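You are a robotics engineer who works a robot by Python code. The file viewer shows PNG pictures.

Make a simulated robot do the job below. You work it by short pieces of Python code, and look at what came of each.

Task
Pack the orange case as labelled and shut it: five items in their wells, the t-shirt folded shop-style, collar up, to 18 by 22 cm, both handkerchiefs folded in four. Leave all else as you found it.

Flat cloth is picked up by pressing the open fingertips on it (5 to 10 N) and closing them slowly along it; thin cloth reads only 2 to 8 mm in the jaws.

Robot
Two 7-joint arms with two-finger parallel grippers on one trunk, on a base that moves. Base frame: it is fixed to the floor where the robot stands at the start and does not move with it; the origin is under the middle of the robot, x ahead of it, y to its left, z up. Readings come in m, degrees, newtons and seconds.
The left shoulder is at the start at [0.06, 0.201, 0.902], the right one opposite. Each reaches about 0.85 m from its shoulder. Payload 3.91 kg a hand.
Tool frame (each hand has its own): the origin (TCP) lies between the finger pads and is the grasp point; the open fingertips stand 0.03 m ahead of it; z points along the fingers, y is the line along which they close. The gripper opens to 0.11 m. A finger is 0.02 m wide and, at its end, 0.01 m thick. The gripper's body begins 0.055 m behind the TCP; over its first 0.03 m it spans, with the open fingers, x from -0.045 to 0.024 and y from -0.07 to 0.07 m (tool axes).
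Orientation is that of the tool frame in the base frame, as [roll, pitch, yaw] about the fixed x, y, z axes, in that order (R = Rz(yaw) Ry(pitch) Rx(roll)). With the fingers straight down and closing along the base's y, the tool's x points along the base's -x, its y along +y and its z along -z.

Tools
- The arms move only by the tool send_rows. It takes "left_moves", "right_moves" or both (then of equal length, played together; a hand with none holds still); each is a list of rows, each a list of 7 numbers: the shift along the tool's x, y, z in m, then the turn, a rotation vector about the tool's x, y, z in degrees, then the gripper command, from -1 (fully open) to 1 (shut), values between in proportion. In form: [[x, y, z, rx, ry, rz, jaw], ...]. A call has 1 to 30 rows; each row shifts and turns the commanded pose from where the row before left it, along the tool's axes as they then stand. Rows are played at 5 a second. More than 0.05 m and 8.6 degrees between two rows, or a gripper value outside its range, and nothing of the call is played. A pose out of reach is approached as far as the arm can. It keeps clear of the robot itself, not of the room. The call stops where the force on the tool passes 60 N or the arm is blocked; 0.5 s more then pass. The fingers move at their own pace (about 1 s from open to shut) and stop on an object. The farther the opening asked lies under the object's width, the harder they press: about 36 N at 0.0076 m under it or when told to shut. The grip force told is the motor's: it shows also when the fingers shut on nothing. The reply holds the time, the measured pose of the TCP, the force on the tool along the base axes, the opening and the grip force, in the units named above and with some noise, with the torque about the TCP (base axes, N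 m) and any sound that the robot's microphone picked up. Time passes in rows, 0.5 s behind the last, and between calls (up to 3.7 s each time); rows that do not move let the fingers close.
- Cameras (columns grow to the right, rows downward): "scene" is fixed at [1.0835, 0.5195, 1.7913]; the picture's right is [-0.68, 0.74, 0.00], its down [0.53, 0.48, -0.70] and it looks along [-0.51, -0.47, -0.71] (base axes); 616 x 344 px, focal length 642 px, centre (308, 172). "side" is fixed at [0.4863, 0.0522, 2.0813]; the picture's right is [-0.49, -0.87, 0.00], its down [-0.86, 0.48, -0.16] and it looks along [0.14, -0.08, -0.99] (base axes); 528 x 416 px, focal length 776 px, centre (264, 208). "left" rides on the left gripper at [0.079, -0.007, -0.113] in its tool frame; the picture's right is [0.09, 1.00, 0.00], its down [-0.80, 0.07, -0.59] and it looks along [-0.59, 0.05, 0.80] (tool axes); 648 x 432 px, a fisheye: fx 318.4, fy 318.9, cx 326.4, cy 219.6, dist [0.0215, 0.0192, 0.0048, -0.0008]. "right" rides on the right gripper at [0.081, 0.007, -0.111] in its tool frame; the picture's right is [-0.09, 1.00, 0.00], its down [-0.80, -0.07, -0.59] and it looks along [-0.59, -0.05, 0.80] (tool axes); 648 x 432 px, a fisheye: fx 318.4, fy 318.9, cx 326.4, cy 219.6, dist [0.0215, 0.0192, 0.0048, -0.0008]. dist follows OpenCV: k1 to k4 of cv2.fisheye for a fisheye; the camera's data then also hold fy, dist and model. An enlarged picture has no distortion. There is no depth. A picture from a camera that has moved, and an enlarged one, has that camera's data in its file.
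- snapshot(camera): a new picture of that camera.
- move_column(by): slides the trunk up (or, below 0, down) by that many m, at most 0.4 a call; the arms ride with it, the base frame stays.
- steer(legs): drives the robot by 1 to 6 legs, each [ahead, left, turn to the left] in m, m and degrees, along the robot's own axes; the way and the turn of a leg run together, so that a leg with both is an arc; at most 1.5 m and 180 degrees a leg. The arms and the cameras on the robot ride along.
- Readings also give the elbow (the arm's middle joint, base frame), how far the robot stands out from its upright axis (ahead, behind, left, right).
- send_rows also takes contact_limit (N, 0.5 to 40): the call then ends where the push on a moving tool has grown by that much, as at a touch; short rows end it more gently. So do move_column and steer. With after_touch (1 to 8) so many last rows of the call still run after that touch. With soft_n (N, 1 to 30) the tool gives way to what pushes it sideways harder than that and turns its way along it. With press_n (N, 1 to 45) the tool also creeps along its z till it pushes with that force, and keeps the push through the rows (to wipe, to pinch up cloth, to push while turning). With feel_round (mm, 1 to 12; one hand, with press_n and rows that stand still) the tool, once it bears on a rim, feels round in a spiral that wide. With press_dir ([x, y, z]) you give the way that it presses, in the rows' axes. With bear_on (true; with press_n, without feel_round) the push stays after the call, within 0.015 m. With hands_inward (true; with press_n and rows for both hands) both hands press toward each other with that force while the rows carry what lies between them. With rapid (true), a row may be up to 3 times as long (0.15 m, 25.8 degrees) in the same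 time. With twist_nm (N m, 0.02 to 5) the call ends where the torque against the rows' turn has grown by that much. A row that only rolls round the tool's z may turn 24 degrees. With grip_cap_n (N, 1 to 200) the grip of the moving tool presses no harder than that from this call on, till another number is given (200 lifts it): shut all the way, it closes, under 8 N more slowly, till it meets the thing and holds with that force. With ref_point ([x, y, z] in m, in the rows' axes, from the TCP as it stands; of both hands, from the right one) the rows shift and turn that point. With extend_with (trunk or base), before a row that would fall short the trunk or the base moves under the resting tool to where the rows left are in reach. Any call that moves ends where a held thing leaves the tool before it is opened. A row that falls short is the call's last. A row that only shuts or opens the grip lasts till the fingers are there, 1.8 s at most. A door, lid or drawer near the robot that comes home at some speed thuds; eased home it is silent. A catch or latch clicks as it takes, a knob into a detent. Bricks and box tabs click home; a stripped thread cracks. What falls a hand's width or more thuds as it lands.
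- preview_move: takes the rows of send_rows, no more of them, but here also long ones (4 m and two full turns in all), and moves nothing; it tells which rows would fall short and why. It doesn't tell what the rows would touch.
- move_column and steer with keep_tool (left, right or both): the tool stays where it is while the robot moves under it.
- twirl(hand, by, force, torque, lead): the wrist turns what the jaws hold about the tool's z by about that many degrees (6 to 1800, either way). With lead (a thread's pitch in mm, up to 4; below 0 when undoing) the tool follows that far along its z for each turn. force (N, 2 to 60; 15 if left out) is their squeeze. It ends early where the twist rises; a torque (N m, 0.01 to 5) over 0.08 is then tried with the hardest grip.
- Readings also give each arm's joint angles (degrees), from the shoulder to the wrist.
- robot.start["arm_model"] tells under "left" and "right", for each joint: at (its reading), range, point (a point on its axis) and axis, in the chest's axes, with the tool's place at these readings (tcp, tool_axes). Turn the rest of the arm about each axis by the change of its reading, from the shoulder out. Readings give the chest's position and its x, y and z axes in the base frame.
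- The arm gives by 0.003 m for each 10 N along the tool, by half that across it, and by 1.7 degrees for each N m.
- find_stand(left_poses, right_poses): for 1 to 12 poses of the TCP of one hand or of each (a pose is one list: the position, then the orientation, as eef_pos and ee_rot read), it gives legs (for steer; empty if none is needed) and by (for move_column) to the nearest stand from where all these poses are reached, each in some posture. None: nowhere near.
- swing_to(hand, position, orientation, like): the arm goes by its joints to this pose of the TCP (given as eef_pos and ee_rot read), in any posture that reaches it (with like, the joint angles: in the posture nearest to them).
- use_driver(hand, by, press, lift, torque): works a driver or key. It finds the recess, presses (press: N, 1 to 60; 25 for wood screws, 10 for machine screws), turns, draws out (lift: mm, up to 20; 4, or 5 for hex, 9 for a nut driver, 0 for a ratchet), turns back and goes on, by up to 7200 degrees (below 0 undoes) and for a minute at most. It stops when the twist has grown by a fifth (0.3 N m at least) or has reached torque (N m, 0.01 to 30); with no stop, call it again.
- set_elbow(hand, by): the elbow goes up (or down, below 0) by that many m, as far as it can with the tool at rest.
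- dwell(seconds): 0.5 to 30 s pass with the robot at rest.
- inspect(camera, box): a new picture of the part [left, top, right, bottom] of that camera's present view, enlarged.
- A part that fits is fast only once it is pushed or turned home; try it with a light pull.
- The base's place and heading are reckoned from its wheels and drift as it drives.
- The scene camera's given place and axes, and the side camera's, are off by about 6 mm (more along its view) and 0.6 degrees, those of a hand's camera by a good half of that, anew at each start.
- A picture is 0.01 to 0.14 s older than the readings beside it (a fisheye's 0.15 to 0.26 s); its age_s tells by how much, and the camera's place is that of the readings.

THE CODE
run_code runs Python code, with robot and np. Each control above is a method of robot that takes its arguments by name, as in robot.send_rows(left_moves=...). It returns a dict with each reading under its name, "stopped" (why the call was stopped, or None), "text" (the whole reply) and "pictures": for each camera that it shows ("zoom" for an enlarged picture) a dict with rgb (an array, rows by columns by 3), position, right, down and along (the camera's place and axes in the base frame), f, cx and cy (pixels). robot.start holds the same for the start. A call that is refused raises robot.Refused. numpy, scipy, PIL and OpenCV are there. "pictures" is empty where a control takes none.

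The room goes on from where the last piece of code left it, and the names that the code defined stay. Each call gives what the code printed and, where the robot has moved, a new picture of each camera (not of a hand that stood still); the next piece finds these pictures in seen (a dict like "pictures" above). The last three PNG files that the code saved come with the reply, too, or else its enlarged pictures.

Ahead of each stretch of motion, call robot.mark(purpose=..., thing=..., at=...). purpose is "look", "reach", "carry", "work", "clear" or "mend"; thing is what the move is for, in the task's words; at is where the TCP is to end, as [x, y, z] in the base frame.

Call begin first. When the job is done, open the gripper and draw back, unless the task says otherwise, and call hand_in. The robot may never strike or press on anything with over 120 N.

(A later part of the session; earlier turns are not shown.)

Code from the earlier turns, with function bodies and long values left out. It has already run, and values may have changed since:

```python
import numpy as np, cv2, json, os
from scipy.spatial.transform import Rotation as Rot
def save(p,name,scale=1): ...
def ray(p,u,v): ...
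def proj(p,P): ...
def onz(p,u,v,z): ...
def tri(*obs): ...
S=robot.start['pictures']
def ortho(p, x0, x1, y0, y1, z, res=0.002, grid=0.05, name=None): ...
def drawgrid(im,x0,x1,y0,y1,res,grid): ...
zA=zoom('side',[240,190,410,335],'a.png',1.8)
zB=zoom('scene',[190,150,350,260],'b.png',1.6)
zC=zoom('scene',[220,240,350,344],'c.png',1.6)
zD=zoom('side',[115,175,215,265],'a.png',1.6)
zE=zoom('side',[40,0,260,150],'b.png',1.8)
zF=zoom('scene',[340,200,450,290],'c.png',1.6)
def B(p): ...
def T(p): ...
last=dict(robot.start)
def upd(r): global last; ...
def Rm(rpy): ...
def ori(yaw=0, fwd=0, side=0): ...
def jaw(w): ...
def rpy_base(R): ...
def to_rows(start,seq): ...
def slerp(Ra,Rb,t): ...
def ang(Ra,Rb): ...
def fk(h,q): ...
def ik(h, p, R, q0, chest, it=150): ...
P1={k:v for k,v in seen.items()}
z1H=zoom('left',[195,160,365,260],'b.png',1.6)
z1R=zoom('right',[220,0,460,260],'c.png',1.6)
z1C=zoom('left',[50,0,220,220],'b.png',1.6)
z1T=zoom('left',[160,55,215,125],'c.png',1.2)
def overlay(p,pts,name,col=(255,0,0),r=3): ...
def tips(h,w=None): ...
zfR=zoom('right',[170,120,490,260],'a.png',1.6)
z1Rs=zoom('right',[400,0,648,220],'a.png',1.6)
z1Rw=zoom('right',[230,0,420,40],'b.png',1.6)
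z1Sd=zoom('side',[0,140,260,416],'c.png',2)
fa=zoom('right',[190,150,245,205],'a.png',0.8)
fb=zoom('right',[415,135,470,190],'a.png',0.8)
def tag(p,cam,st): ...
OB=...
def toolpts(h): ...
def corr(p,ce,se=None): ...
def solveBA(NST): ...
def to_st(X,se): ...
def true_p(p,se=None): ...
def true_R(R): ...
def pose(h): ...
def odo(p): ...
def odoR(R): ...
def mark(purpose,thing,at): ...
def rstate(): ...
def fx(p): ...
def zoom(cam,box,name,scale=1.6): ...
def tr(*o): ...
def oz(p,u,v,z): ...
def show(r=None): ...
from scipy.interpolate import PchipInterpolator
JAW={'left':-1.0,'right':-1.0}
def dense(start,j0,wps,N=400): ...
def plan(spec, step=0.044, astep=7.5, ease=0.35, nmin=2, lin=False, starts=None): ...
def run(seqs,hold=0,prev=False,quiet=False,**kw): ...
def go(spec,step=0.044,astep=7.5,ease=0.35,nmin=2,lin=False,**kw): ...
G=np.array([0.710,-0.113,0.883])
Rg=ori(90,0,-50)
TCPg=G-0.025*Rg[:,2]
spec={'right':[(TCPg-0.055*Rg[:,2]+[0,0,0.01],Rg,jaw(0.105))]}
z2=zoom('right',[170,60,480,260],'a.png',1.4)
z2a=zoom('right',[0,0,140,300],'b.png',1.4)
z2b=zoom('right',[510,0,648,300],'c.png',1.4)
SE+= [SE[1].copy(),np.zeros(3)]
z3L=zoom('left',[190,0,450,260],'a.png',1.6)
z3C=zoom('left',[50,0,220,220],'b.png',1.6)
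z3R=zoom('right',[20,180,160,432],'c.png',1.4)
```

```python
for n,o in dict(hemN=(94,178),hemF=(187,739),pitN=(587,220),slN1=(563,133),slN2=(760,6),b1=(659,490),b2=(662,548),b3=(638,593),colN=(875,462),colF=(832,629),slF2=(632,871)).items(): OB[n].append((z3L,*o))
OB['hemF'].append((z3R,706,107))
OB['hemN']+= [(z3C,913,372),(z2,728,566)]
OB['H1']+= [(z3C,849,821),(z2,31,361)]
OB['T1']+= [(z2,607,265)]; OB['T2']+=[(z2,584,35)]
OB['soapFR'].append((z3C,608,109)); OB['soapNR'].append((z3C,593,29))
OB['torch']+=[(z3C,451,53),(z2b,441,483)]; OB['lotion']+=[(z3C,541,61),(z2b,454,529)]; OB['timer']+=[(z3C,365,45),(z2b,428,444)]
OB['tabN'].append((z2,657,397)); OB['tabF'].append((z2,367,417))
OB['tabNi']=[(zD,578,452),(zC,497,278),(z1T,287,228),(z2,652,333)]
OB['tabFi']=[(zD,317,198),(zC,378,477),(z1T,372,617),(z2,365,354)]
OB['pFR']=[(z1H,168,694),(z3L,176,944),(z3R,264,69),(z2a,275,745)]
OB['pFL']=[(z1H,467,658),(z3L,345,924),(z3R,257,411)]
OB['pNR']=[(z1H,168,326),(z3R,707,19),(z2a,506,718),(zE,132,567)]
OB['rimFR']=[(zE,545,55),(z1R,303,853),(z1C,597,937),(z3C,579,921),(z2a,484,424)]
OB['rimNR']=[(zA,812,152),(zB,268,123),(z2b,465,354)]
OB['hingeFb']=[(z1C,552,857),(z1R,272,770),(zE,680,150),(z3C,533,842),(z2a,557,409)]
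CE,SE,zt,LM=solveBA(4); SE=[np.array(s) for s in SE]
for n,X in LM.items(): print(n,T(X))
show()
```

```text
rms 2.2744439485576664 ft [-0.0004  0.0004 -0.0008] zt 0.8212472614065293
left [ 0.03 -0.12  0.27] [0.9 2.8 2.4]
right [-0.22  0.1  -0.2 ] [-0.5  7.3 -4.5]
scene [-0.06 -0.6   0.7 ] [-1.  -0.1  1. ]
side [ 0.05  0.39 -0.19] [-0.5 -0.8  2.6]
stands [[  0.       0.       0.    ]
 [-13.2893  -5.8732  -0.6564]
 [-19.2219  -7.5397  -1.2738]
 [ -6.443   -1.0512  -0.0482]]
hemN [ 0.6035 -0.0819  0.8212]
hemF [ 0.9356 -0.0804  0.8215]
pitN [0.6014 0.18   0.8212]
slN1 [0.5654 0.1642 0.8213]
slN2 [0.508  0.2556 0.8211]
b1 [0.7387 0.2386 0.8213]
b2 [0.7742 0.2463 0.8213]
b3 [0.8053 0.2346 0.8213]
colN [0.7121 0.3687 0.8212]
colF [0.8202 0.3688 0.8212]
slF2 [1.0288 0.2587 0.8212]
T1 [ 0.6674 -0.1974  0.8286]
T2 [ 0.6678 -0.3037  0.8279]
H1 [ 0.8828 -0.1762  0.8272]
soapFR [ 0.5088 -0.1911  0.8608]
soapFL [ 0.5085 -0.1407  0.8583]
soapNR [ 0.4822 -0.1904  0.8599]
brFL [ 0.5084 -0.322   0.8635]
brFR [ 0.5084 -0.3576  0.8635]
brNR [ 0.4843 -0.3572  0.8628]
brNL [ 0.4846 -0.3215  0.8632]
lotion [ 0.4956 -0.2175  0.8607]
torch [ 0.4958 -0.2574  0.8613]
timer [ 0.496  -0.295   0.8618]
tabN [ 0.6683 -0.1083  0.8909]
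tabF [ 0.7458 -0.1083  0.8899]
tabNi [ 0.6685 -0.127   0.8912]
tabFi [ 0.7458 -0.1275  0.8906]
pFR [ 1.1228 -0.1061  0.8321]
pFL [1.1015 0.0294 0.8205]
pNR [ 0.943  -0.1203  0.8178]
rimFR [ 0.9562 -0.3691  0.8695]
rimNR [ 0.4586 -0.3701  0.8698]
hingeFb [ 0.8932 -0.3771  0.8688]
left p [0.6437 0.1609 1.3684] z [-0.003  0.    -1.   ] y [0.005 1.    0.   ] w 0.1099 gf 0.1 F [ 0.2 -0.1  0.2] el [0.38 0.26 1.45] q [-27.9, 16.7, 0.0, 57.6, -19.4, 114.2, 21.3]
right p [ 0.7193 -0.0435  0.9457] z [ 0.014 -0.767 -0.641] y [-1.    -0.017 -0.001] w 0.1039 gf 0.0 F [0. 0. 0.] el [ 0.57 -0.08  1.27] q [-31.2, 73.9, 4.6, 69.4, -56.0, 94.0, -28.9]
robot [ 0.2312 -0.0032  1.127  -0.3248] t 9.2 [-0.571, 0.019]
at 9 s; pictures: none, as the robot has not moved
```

```python
def resid(th=2.0):
    bad=[]
    for n,X in LM.items():
        for i,(p,u,v) in enumerate(OB[n]):
            o,d=ray(fx(p),u,v); e=np.linalg.norm(np.cross(X-o,d))*1000
            if e>th: bad.append((n,i,p['cam'],p.get('raw',p)['st'],u,v,round(e,1)))
    return bad
b=resid(); print(b)
for n,i,*_,e in sorted(b,key=lambda t:-t[1]):
    if e>3.5: OB[n].pop(i)
OB={n:o for n,o in OB.items() if len(o)>=2}
CE,SE,zt,LM=solveBA(4); SE=[np.array(s) for s in SE]; print(resid(1.5))
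for n,X in LM.items(): print(n,T(X))
show()
```

```text
[('hemN', 7, 'left', 0, 274, 186, np.float64(2.4)), ('hemN', 10, 'right', 3, 728, 566, np.float64(30.4)), ('hemF', 0, 'left', 1, 192, 748, np.float64(2.5)), ('hemF', 4, 'left', 3, 187, 739, np.float64(4.1)), ('slN2', 1, 'right', 2, 557, 483, np.float64(2.1)), ('slN2', 3, 'left', 0, 481, 92, np.float64(2.1)), ('b1', 2, 'right', 0, 719, 687, np.float64(3.2)), ('colN', 2, 'right', 0, 876, 624, np.float64(3.4)), ('colF', 1, 'right', 2, 512, 849, np.float64(2.7)), ('slF2', 1, 'right', 2, 359, 999, np.float64(3.3)), ('slF2', 2, 'right', 0, 648, 823, np.float64(3.5)), ('tabN', 3, 'left', 1, 394, 230, np.float64(2.6)), ('pFR', 3, 'right', 3, 275, 745, np.float64(2.2)), ('pNR', 0, 'left', 1, 168, 326, np.float64(32.9))]
rms 0.4010184385095642 ft [-0.0004  0.0004 -0.0011] zt 0.8226617965292369
left [ 0.1  -0.09  0.23] [0.8 3.2 2.1]
right [-0.14  0.13 -0.17] [-0.7  7.7 -4.8]
scene [ 0.03 -0.56  0.57] [-2.2  1.   0.6]
side [ 0.02  0.46 -0.25] [-1.8 -1.4  2.4]
stands [[  0.       0.       0.    ]
 [-13.1417  -6.0245  -0.6379]
 [-18.8888  -8.3734  -1.1972]
 [ -6.2421  -1.1905  -0.0339]]
[('hemN', 7, 'left', 0, 274, 186, np.float64(2.9)), ('hemF', 0, 'left', 1, 192, 748, np.float64(1.6)), ('slN1', 2, 'right', 0, 709, 565, np.float64(1.8)), ('slN2', 1, 'right', 2, 557, 483, np.float64(2.1)), ('slN2', 3, 'left', 0, 481, 92, np.float64(2.1)), ('slN2', 4, 'scene', 0, 531, 324, np.float64(1.9)), ('b1', 2, 'right', 0, 719, 687, np.float64(3.2)), ('b3', 2, 'right', 0, 688, 728, np.float64(1.6)), ('colN', 2, 'right', 0, 876, 624, np.float64(3.1)), ('colF', 1, 'right', 2, 512, 849, np.float64(2.9)), ('colF', 2, 'right', 0, 813, 705, np.float64(1.9)), ('slF2', 1, 'right', 2, 359, 999, np.float64(3.5)), ('slF2', 2, 'right', 0, 648, 823, np.float64(2.7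)), ('brFR', 3, 'left', 1, 254, 101, np.float64(1.8)), ('tabN', 3, 'left', 1, 394, 230, np.float64(2.5)), ('pFR', 3, 'right', 3, 275, 745, np.float64(1.8)), ('rimFR', 1, 'right', 2, 303, 853, np.float64(1.6))]
hemN [ 0.6029 -0.082   0.8226]
hemF [ 0.9344 -0.0805  0.8229]
pitN [0.6008 0.1797 0.8226]
slN1 [0.5647 0.164  0.8227]
slN2 [0.5073 0.2553 0.8225]
b1 [0.7377 0.2385 0.8227]
b2 [0.7731 0.2461 0.8227]
b3 [0.8042 0.2345 0.8227]
colN [0.711  0.3683 0.8226]
colF [0.8189 0.3684 0.8226]
slF2 [1.027  0.2588 0.8226]
T1 [ 0.6672 -0.1974  0.829 ]
T2 [ 0.6677 -0.3036  0.8283]
H1 [ 0.8824 -0.1759  0.8278]
soapFR [ 0.5086 -0.1913  0.8615]
soapFL [ 0.5083 -0.1409  0.8592]
soapNR [ 0.4821 -0.1905  0.8608]
brFL [ 0.5084 -0.3222  0.8641]
brFR [ 0.5084 -0.3578  0.864 ]
brNR [ 0.4843 -0.3573  0.8634]
brNL [ 0.4846 -0.3216  0.8638]
lotion [ 0.4954 -0.2177  0.8614]
torch [ 0.4957 -0.2575  0.862 ]
timer [ 0.4959 -0.2952  0.8624]
tabN [ 0.6682 -0.1083  0.8911]
tabF [ 0.7456 -0.1082  0.8902]
tabNi [ 0.6683 -0.1271  0.8915]
tabFi [ 0.7457 -0.1275  0.8909]
pFR [ 1.1217 -0.1055  0.8328]
pFL [1.101  0.0296 0.8206]
pNR [ 0.9418 -0.1205  0.8206]
rimFR [ 0.9561 -0.3687  0.8698]
rimNR [ 0.4586 -0.3703  0.8704]
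hingeFb [ 0.8931 -0.3768  0.8692]
left p [0.6439 0.1608 1.3684] z [-0.003  0.    -1.   ] y [0.005 1.    0.   ] w 0.1099 gf 0.1 F [ 0.2 -0.1  0.2] el [0.38 0.26 1.45] q [-27.9, 16.7, 0.0, 57.6, -19.4, 114.2, 21.3]
right p [ 0.7194 -0.0436  0.9457] z [ 0.014 -0.767 -0.641] y [-1.    -0.017 -0.001] w 0.1039 gf 0.0 F [0. 0. 0.] el [ 0.57 -0.08  1.27] q [-31.2, 73.9, 4.6, 69.4, -56.0, 94.0, -28.9]
robot [ 0.2314 -0.0034  1.127  -0.3106] t 9.2 [-0.571, 0.019]
at 9 s; pictures: none, as the robot has not moved
```

```python
ZT=0.8215
HINGE=np.array([0.707,-0.377,0.869]); G=np.array([0.707,-0.1150,0.8872])
TCPg=G-0.025*Rg[:,2]
print([proj(fx(z2),B(P)).round(0) for P in [G+[0.04,0.008,0.004],G+[-0.04,0.008,0.004],G+[0.04,-0.013,0.004],G+[-0.04,-0.013,0.004]]])
mark('reach','lid tab of the orange case',TCPg)
sq=plan({'right':[(TCPg-0.025*Rg[:,2],Rg,jaw(0.10)),(TCPg,Rg,jaw(0.098))]},step=0.02)
sq['right']+=[(TCPg,Rg,jaw(0.098)),(TCPg,Rg,jaw(0.066))]
r=run(sq)
z4=zoom('right',[200,90,450,240],'a.png',1.4)
```

```text
[array([360., 422.]), array([664., 402.]), array([360., 352.]), array([656., 331.])]
  | right joints allow a turn about the tool's z of: [250.0, -150.0]
left p [0.6441 0.1606 1.3683] z [-0.003  0.    -1.   ] y [0.005 1.    0.   ] w 0.1099 gf 0.1 F [-0.2  0.1 -0.2] el [0.38 0.26 1.45] q [-27.9, 16.7, 0.0, 57.6, -19.4, 114.2, 21.3]
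right p [ 0.7075 -0.0958  0.903 ] z [ 0.004 -0.768 -0.64 ] y [-1.    -0.006  0.   ] w 0.0798 gf 35.7 F [ 1.7 -0.4 -0.2] el [ 0.58 -0.11  1.27] q [-26.0, 73.4, 3.2, 78.7, -59.6, 86.4, -23.7]
robot [ 0.2316 -0.0037  1.1269 -0.3106] t 11.0 [-0.571, 0.019]
at 11 s; pictures: scene, right, side, a.png
```

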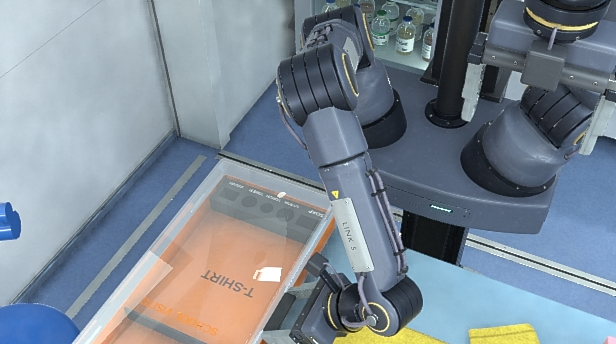

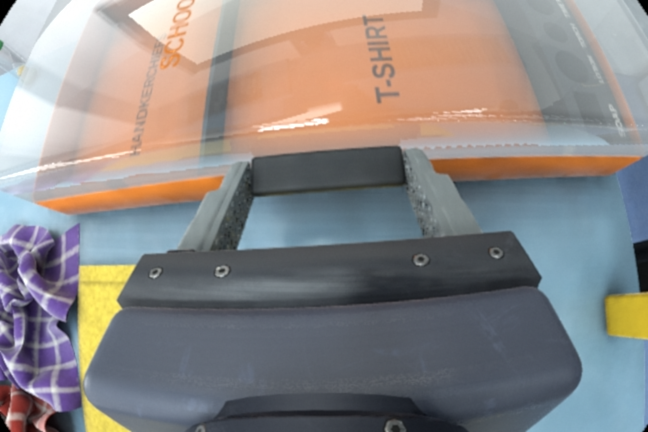

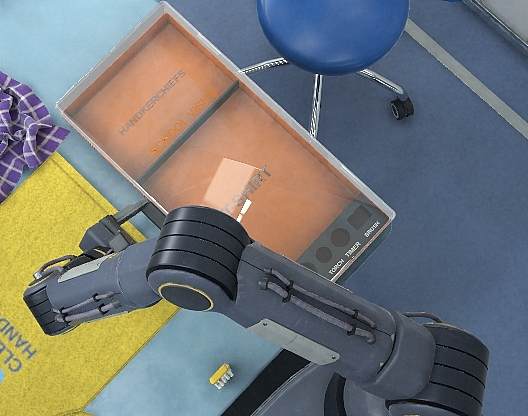

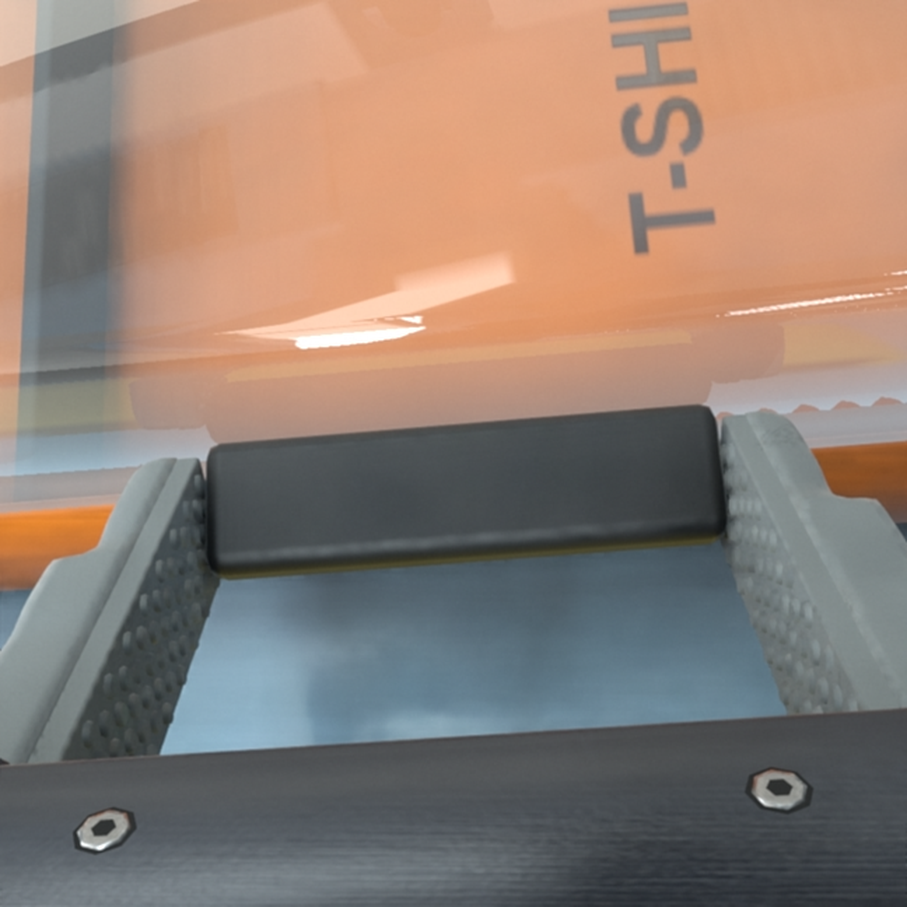

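```python
P0,R0g=pose('right')
def lidpose(a,P0=P0,R0g=R0g):
    Ra=Rot.from_euler('x',a,degrees=True).as_matrix(); return HINGE+Ra@(P0-HINGE),Ra@R0g
mark('work','lid of the orange case',lidpose(100)[0])
r=run({'right':[(*lidpose(a),JAW['right']) for a in (0.5,1.3,2.5,4,6)]})
```

```text
| right joints allow a turn about the tool's z of: [270.0, -150.0]
left p [0.6439 0.1605 1.3684] z [-0.003  0.    -1.   ] y [0.005 1.    0.   ] w 0.1099 gf 0.1 F [ 0.2 -0.2 -0.3] el [0.38 0.27 1.45] q [-28.0, 16.7, 0.1, 57.6, -19.4, 114.2, 21.3]
right p [ 0.7073 -0.1011  0.9321] z [ 0.006 -0.695 -0.719] y [-1.    -0.007 -0.001] w 0.0798 gf 36.2 F [ 2.3  0.8 -1.9] el [ 0.57 -0.14  1.3 ] q [-24.2, 65.9, 5.4, 83.4, -58.2, 83.4, -25.7]
robot [ 0.2318 -0.0037  1.1269 -0.3089] t 12.4 [-0.571, 0.019]
at 12 s; pictures: scene, right, side
```

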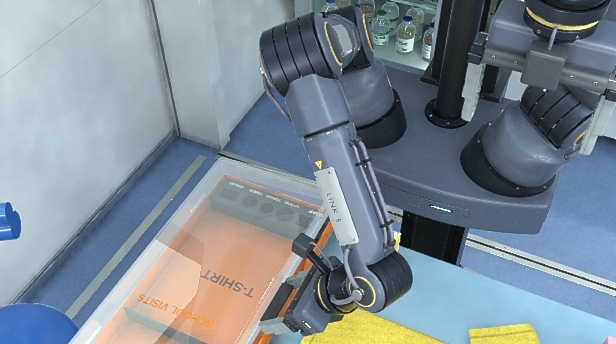

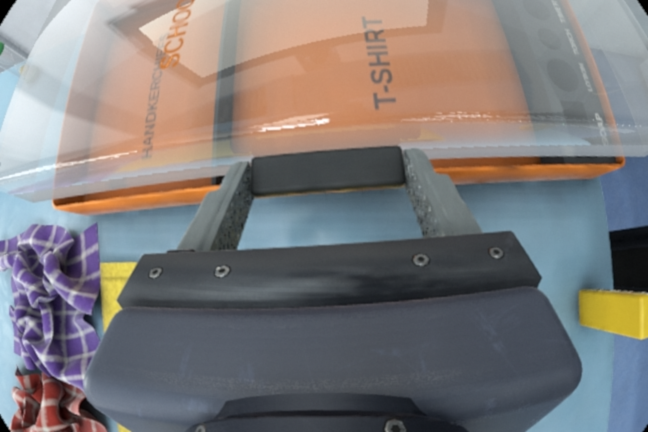

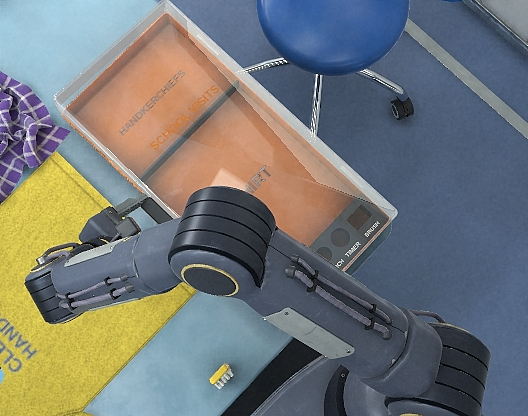

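```python
angs=list(np.r_[10,np.linspace(16,79,10),84,88])
sq={'right':[(*lidpose(a),JAW['right']) for a in angs+[95,100,105,110]]}
run(sq,prev=True)
r=run({'right':sq['right'][:len(angs)]})
z5=zoom('right',[0,60,200,400],'a.png',1.4)
```

```text
17 rows; right hand would fall short: row 17 (row 17: joint 6 at its end (1 is at the shoulder); short by 0.024 m and 5.0 degrees; no clear posture reaches the last pose from here; it does with the base 0.1 m ahead and 0.0 to the left; it does with the tool turned by [2.0, -7.0, -13.0] degrees about the base axes; with extend_with the robot looks for a place from which the rows are in reach)
  | right joints allow a turn about the tool's z of: [300.0, -100.0]
left p [0.644  0.1583 1.3688] z [-0.002  0.002 -1.   ] y [0.005 1.    0.002] w 0.1099 gf 0.1 F [ 0.   0.  -0.3] el [0.38 0.26 1.45] q [-27.9, 16.7, 0.0, 57.5, -19.4, 114.2, 21.3]
right p [ 0.7051 -0.4035  1.1507] z [ 0.002  0.621 -0.784] y [-1.     0.003  0.   ] w 0.0798 gf 36.2 F [ 0.1  1.3 -9.5] el [ 0.42 -0.42  1.36] q [42.3, 30.8, 22.2, 62.1, 5.7, 96.0, -112.3]
robot [ 0.2316 -0.0056  1.1269 -0.3161] t 15.5 [-0.571, 0.019]
at 15 s; pictures: scene, right, side, a.png
```

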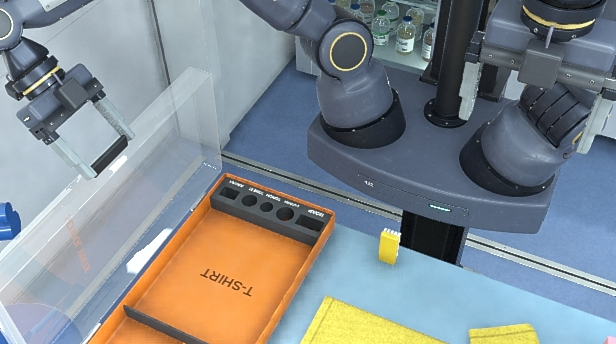

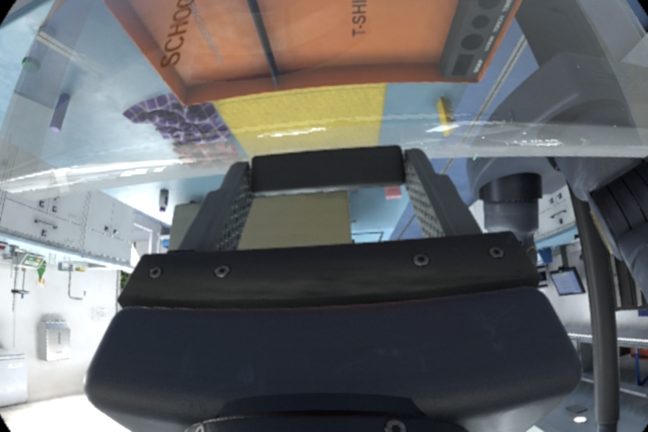

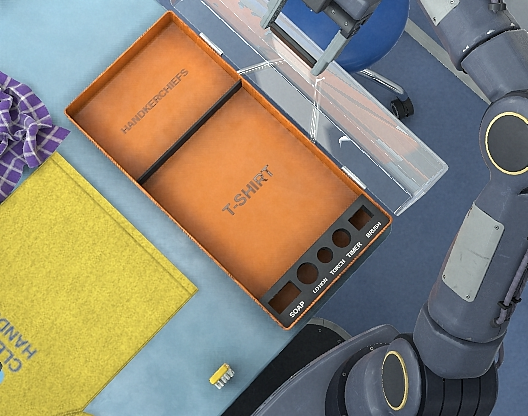

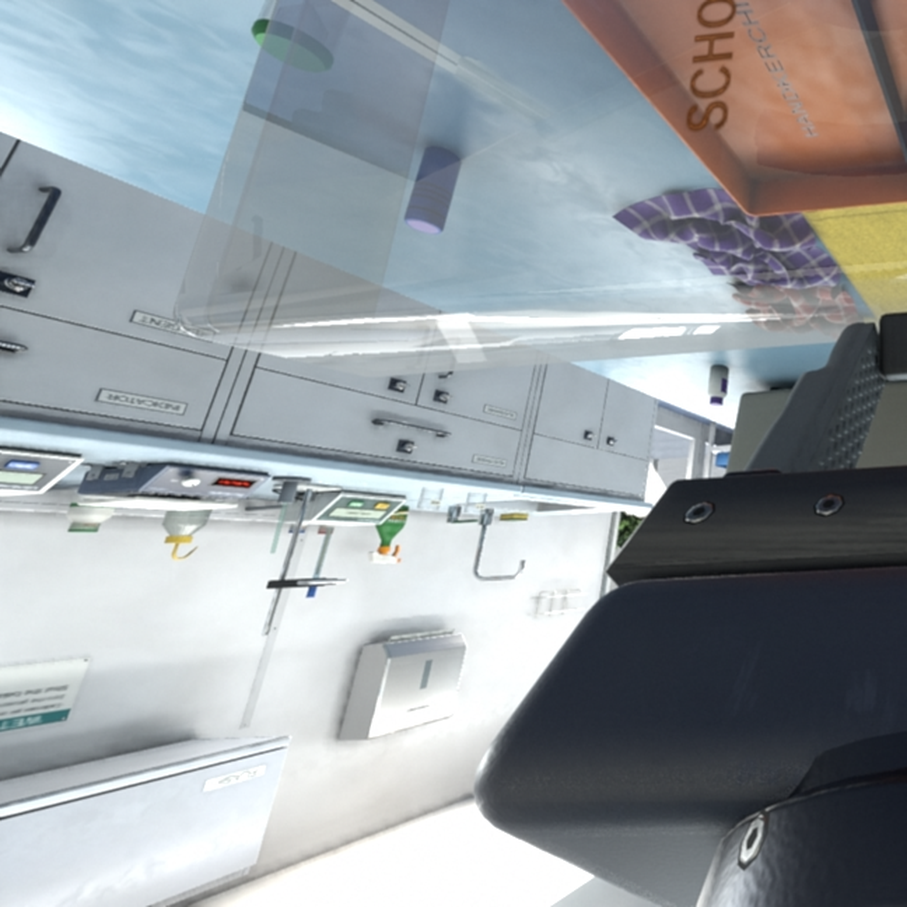

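```python
z5b=zoom('right',[10,40,110,150],'b.png',1.2); z5c=zoom('right',[140,175,200,235],'c.png',1.0)
P1g,R1g=pose('right'); P1g=P1g-[0,0,0.002]
def lid2(a): 
    p,R=lidpose(a-88,P1g,R1g); return p,R
r=run({'right':[(*lid2(a),JAW['right']) for a in (90,92,94,96,98,100,102,104,106)]},contact_limit=4)
p,R=pose('right'); print('angle',88+np.degrees(np.arctan2(*(p-HINGE)[[2,1]])-np.arctan2(*(P1g-HINGE)[[2,1]])))
```

```text
STOPPED: stopped in row 1 (right hand): the force on the tool changed by as much as was asked; the commanded pose now lies on the row's line, as far along as the tool got
  | right joints allow a turn about the tool's z of: [310.0, -50.0]
  | stopped in row 1 (right hand): the force on the tool changed by as much as was asked; the commanded pose now lies on the row's line, as far along as the tool got
left p [0.6439 0.1585 1.3686] z [-0.002  0.002 -1.   ] y [0.005 1.    0.002] w 0.1099 gf 0.1 F [ 0.   0.  -0.2] el [0.38 0.26 1.45] q [-27.9, 16.7, 0.0, 57.5, -19.4, 114.2, 21.3]
right p [ 0.7056 -0.4036  1.152 ] z [ 0.003  0.618 -0.786] y [-1.     0.003 -0.001] w 0.0798 gf 36.1 F [-2.1  0.3 -9.4] el [ 0.47 -0.33  1.38] q [9.3, 33.2, -37.4, 61.8, 33.2, 102.5, -130.2]
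robot [ 0.2314 -0.0054  1.1267 -0.3089] t 17.8 [-0.571, 0.019]
angle 87.96684350743404
at 18 s; pictures: scene, side, b.png, c.png
```

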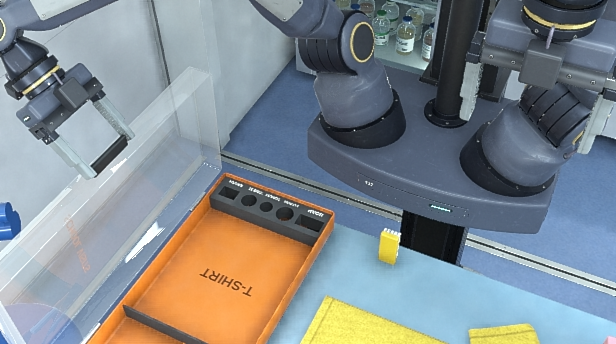

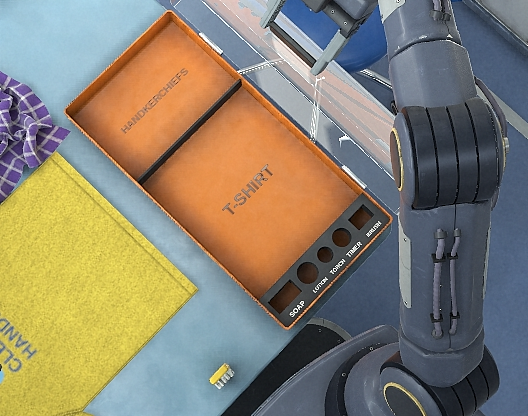

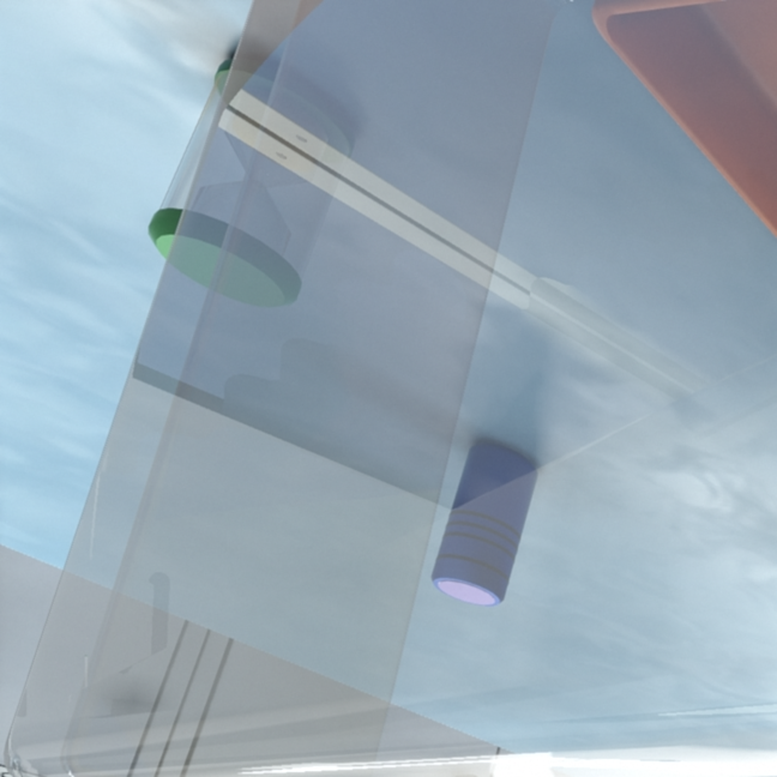

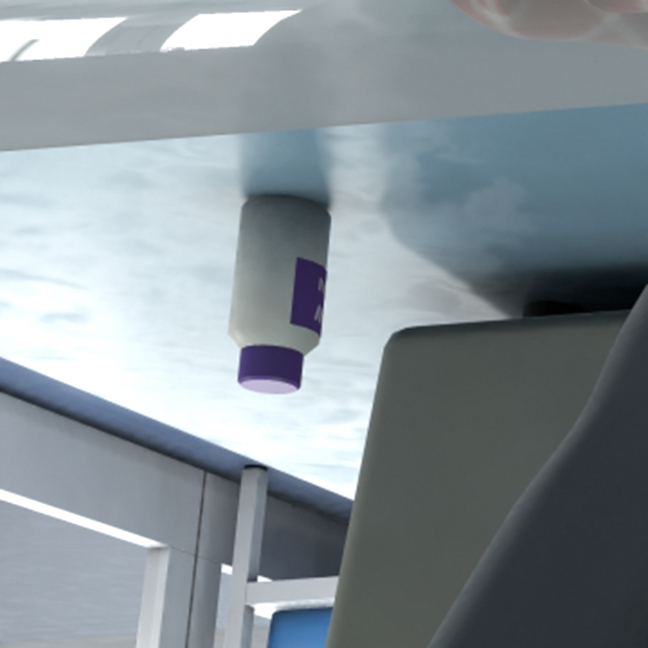

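```python
zA2=zoom('side',[240,190,410,335],'a.png',1.8)
zB2=zoom('scene',[190,150,350,260],'b.png',1.6)
print(last['right_wrist_torque'])
```

```text
[0.08, 0.18, 0.05]
at 18 s; pictures: a.png, b.png
```

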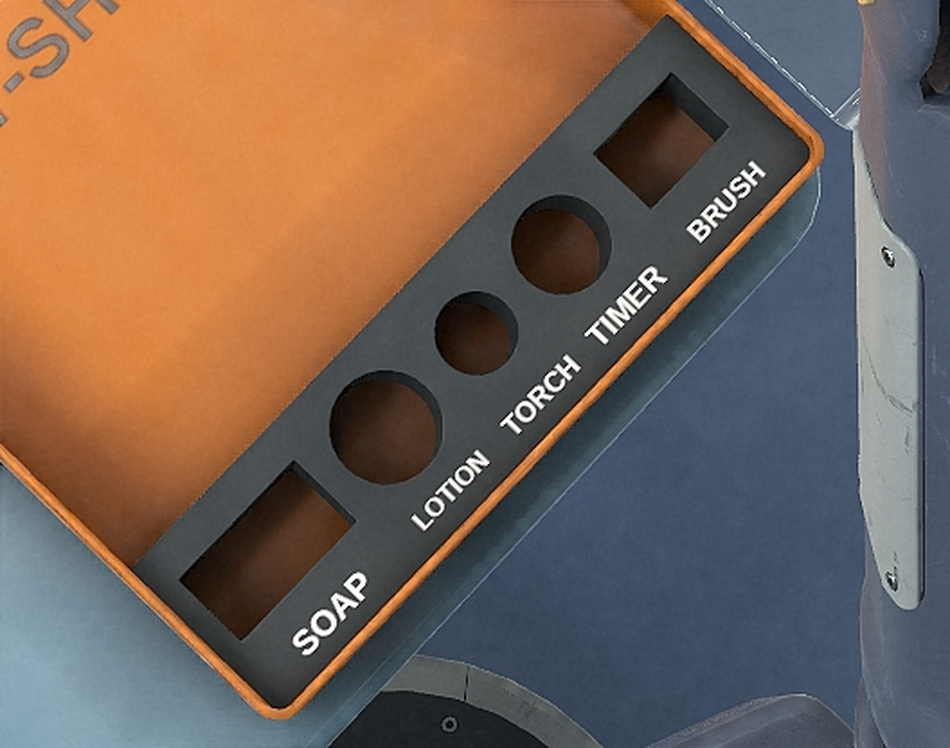

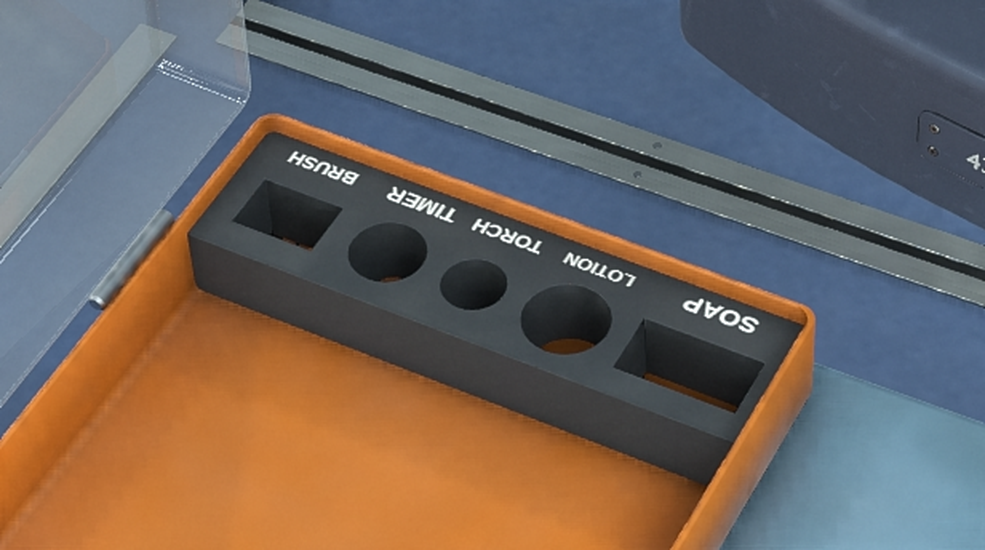

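```python
P1g,R1g=pose('right'); P1g=P1g-[0,0,0.0065]; HINGE=np.array([0.707,-0.378,0.8665])
r=run({'right':[(*lidpose(a-88,P1g+[0,0,dz],R1g),JAW['right']) for a,dz in ((88.5,0.003),(90,0),(92,0))]},hold=2)
```

```text
| right joints allow a turn about the tool's z of: [310.0, -40.0]
left p [0.6437 0.1591 1.3683] z [-0.002  0.    -1.   ] y [ 0.005  1.    -0.   ] w 0.1099 gf 0.0 F [ 0.1  0.1 -0.3] el [0.38 0.26 1.45] q [-27.9, 16.8, 0.0, 57.5, -19.4, 114.2, 21.3]
right p [ 0.7055 -0.4232  1.1476] z [ 0.003  0.672 -0.741] y [-1.     0.003 -0.001] w 0.0798 gf 35.9 F [-0.2 -0.3  5. ] el [ 0.48 -0.35  1.36] q [15.2, 36.5, -35.7, 56.6, 36.7, 107.4, -131.8]
robot [ 0.2309 -0.0049  1.1268 -0.3106] t 18.9 [-0.571, 0.019]
at 19 s; pictures: scene, right, side
```

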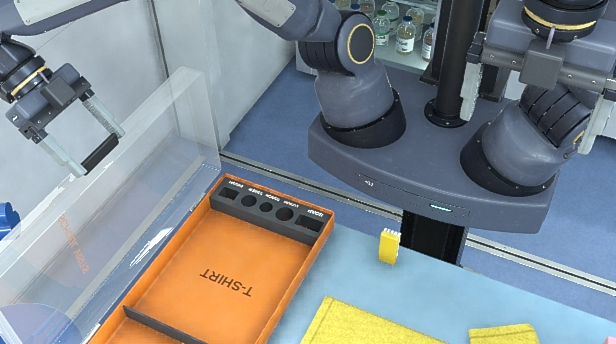

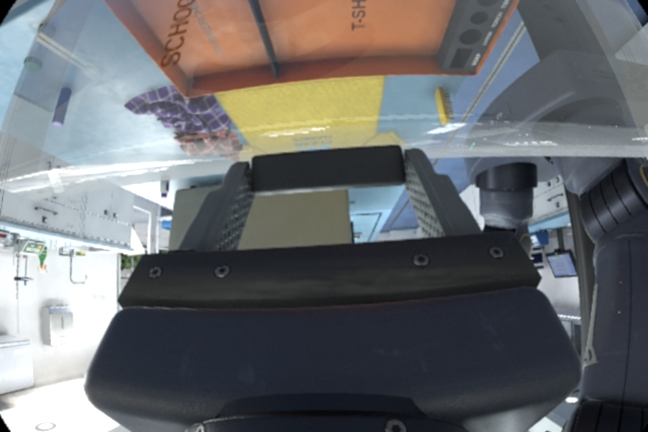

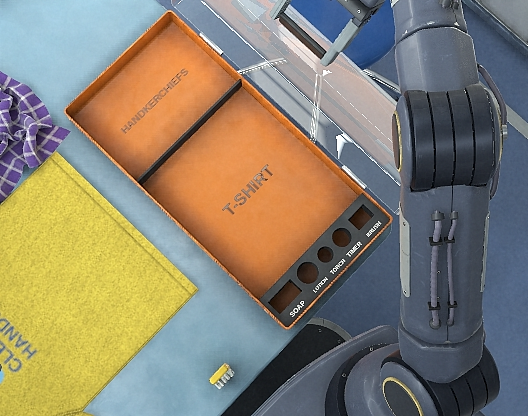

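```python
P2g,R2g=pose('right')
sq={'right':[(*lidpose(a-92,P2g+[0,0,0.001],R2g),JAW['right']) for a in (94,96,98,100,102,104,106)]}
pr=run(sq,prev=True)
r=run(sq,contact_limit=4)
p,R=pose('right'); print('angle',92+np.degrees(np.arctan2(*(p-HINGE)[[2,1]])-np.arctan2(*(P2g-HINGE)[[2,1]])))
```

```text
7 rows; every row is in reach
STOPPED: stopped in row 1 (right hand): the force on the tool changed by as much as was asked; the commanded pose now lies on the row's line, as far along as the tool got
  | right joints allow a turn about the tool's z of: [300.0, -90.0]
  | stopped in row 1 (right hand): the force on the tool changed by as much as was asked; the commanded pose now lies on the row's line, as far along as the tool got
left p [0.6439 0.1583 1.3688] z [-0.002  0.002 -1.   ] y [0.005 1.    0.002] w 0.1099 gf 0.0 F [-0.  -0.1  0. ] el [0.38 0.27 1.45] q [-27.9, 16.7, 0.0, 57.7, -19.4, 114.1, 21.3]
right p [ 0.706  -0.4246  1.1474] z [ 0.003  0.664 -0.748] y [-1.     0.003 -0.001] w 0.0798 gf 36.0 F [-1.3  1.2 -9.6] el [ 0.4  -0.48  1.29] q [60.6, 43.7, 62.2, 56.7, -16.7, 101.4, -99.1]
robot [ 0.2313 -0.0058  1.1277 -0.3161] t 22.0 [-0.572, 0.018]
angle 92.26781715876425
at 22 s; pictures: scene, side
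```

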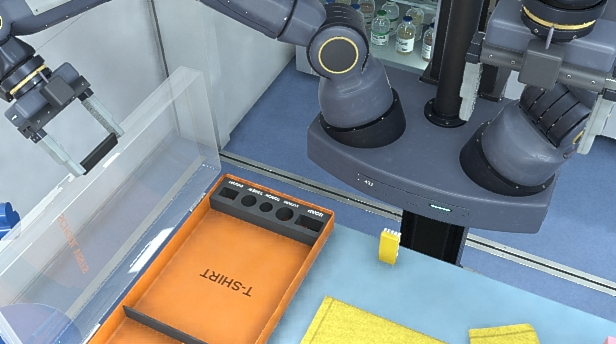

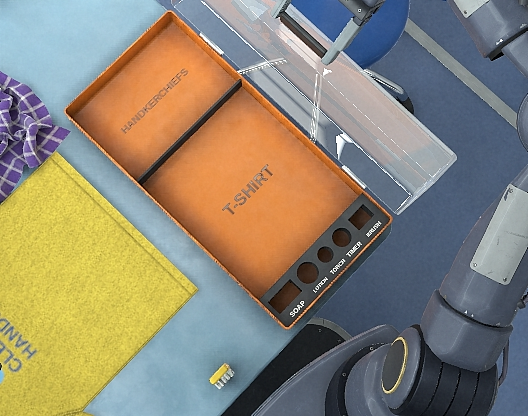

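```python
P2g,R2g=pose('right'); A2=92.3
def tang():
    p,R=pose('right'); d=p-HINGE; d[0]=0; d/=np.linalg.norm(d); t=np.array([0,-d[2],d[1]]); F=T(last['right_wrist_force'])
    print('angle',round(A2+np.degrees(np.arctan2(*(p-HINGE)[[2,1]])-np.arctan2(*(P2g-HINGE)[[2,1]])),1),'radial',round(F@d,1),'tang',round(F@t,1))
r=run({'right':[(*lidpose(a-A2,P2g-[0,0,0.003],R2g),JAW['right']) for a in (94,96,98)]},hold=2); tang()
```

```text
| right joints allow a turn about the tool's z of: [300.0, -80.0]
left p [0.6439 0.1587 1.3685] z [-0.002  0.002 -1.   ] y [0.005 1.    0.002] w 0.1099 gf 0.1 F [-0.  -0.1 -0.1] el [0.38 0.27 1.45] q [-27.9, 16.7, 0.0, 57.8, -19.4, 114.0, 21.3]
right p [ 0.7064 -0.4524  1.1414] z [ 0.002  0.735 -0.678] y [-1.     0.001 -0.001] w 0.0798 gf 35.7 F [ 2.6 -0.5  1.6] el [ 0.41 -0.49  1.26] q [60.0, 48.6, 61.7, 47.9, -15.2, 107.7, -102.1]
robot [ 0.2313 -0.0054  1.128  -0.3034] t 23.0 [-0.572, 0.018]
angle 98.0 radial 1.7 tang 0.0
at 23 s; pictures: scene, right, side
```

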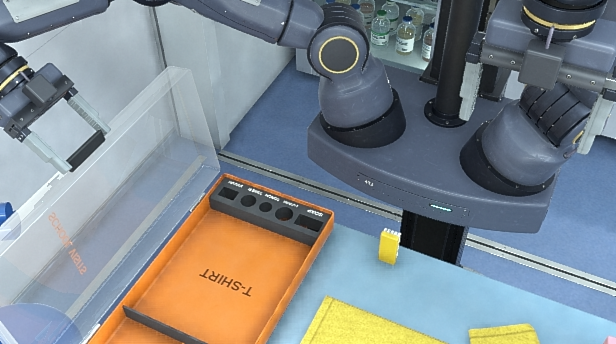

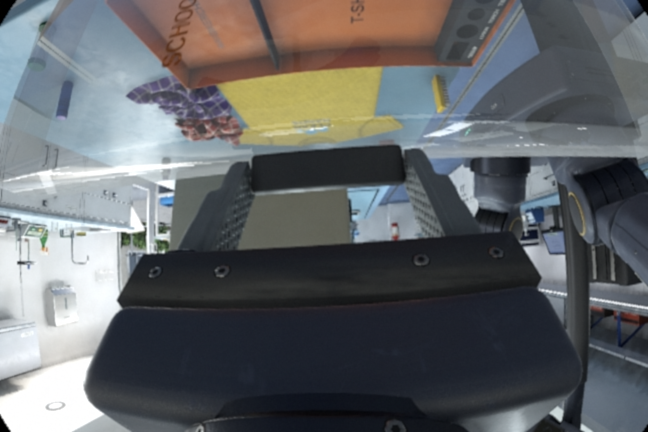

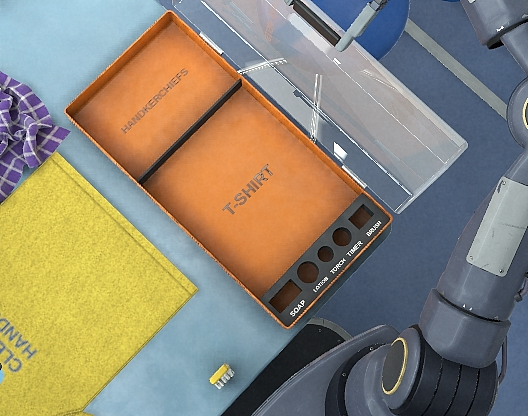

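```python
P3g,R3g=pose('right'); G3=P3g+0.024*R3g[:,2]
def lid3(a):
    Ra=Rot.from_euler('x',a-98,degrees=True).as_matrix(); R=Rot.from_euler('x',-0.3*(a-98),degrees=True).as_matrix()@R3g
    return HINGE+Ra@(G3-HINGE)-0.024*R[:,2],R
sq={'right':[(*lid3(a),JAW['right']) for a in (100,102,104,106,108,110,112)]}
pr=run(sq,prev=True)
r=run(sq,contact_limit=3.5); tang()
```

```text
7 rows; every row is in reach
STOPPED: stopped in row 3 (right hand): the force on the tool changed by as much as was asked; the commanded pose now lies on the row's line, as far along as the tool got
  | right joints allow a turn about the tool's z of: [300.0, -80.0]
  | stopped in row 3 (right hand): the force on the tool changed by as much as was asked; the commanded pose now lies on the row's line, as far along as the tool got
left p [0.644  0.1588 1.3686] z [-0.003  0.002 -1.   ] y [0.005 1.    0.002] w 0.1099 gf 0.1 F [ 0.   0.  -0.2] el [0.38 0.27 1.45] q [-27.9, 16.7, 0.0, 57.8, -19.4, 114.0, 21.3]
right p [ 0.7064 -0.4626  1.1391] z [ 0.001  0.729 -0.685] y [-1.     0.002  0.001] w 0.0798 gf 35.7 F [ 1.   2.9 -2.1] el [ 0.42 -0.49  1.26] q [59.3, 49.3, 60.9, 45.2, -16.1, 109.3, -103.2]
robot [ 0.2314 -0.0052  1.1278 -0.3106] t 24.4 [-0.572, 0.018]
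angle 100.1 radial -2.9 tang -2.2
at 24 s; pictures: scene, right, side
```

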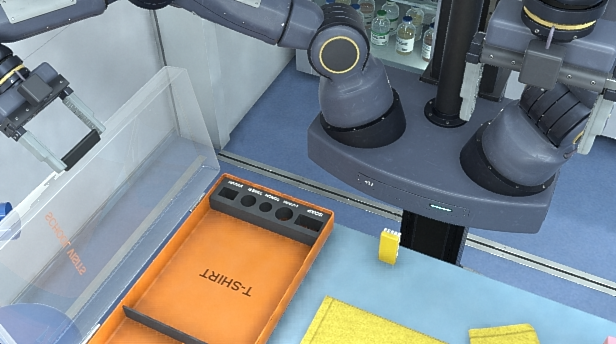

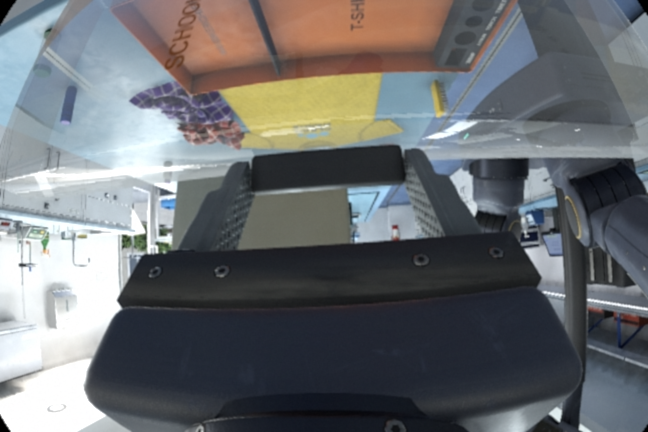

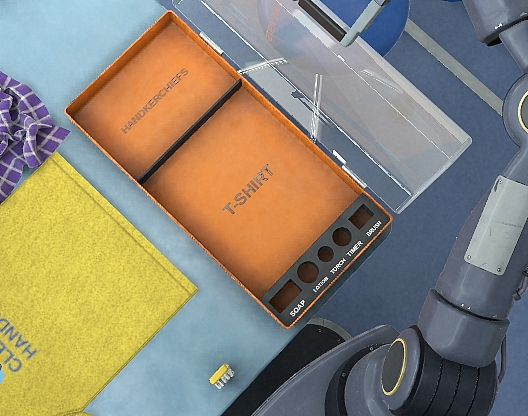

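```python
print(T(last['right_wrist_torque']), T(last['right_wrist_force']))
p,R=pose('right'); F=T(last['right_wrist_force']); Gc=p+0.024*R[:,2]
M=T(last['right_wrist_torque'])
print('torque about grip',M+np.cross(p-Gc,F),'about hinge',M+np.cross(p-HINGE,F))
zA3=zoom('side',[240,190,410,335],'a.png',1.8)
zB3=zoom('scene',[190,150,350,260],'b.png',1.6)
```

```text
[ 0.1029  0.0626 -0.05  ] [ 1.0045  2.9344 -2.1   ]
torque about grip [ 0.0914  0.0791 -0.0325] about hinge [-0.5193  0.3351  0.0331]
at 24 s; pictures: a.png, b.png
```

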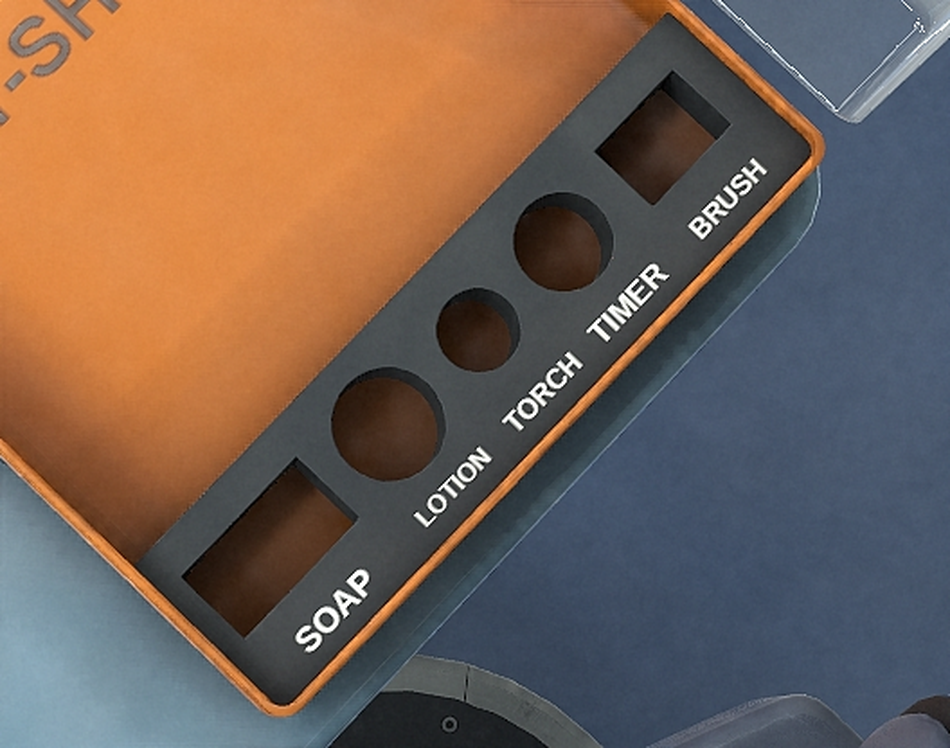

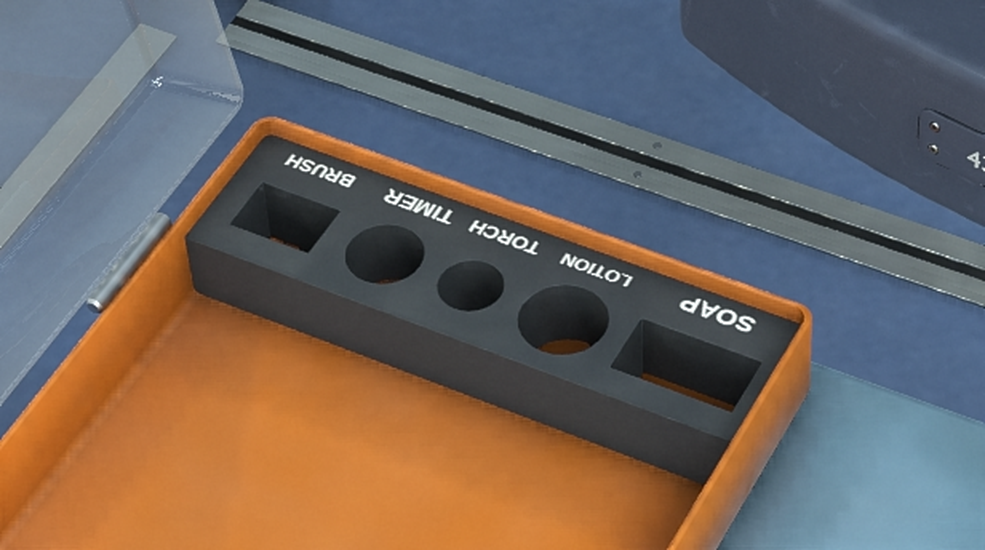

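```python
LIDP,LIDR=pose('right')
print('torch top',tr((z2a,68,606),(z5b,467,591)),'bottom',oz(z2a,232,660,ZT),oz(z5b,505,452,ZT))
print('timer top',tr((z2a,267,441),(z5b,222,270)),'bottom',oz(z2a,366,519,ZT))
print('lotion bottom',oz(z5c,286,205,ZT))
for z in (0.895,0.90,0.905): print(z,oz(z5c,269,386,z))
print('lotion R0',oz(S['right'],630,317,ZT))
print('brush top corners',tr((zF,408,197),(z2b,634,783),(z1Sd,681,673)),tr((zF,516,228),(z2b,648,850),(z1Sd,630,724)))
print('brush bottom',oz(zF,390,360,ZT),oz(zF,490,396,ZT),oz(z2b,486,805,ZT),oz(z2b,496,852,ZT))
zb=zoom('side',[200,352,246,398],'a.png',1.6)
zs=zoom('left',[415,0,475,45],'b.png',1.2)
zbl=zoom('left',[190,0,260,20],'c.png',1.2)
```

```text
torch top (array([ 1.2092, -0.1909,  0.8958]), [0.9, 0.9]) bottom [ 1.21   -0.193   0.8215] [ 1.2028 -0.1956  0.8215]
timer top (array([ 1.1112, -0.3362,  0.8923]), [0.2, 0.2]) bottom [ 1.1159 -0.34    0.8215]
lotion bottom [1.2782 0.3322 0.8215]
0.895 [1.2821 0.3387 0.895 ]
0.9 [1.2724 0.3241 0.9   ]
0.905 [1.2627 0.3096 0.905 ]
lotion R0 [1.2757 0.3297 0.8215]
brush top corners (array([ 0.489 , -0.0296,  0.9004]), [1.5, 1.8, 3.2]) (array([0.4896, 0.0031, 0.9002]), [2.6, 1.6, 1.2])
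brush bottom [ 0.489  -0.0283  0.8215] [0.4888 0.0039 0.8215] [ 0.4877 -0.0288  0.8215] [0.4893 0.0025 0.8215]
at 24 s; pictures: a.png, b.png, c.png
```

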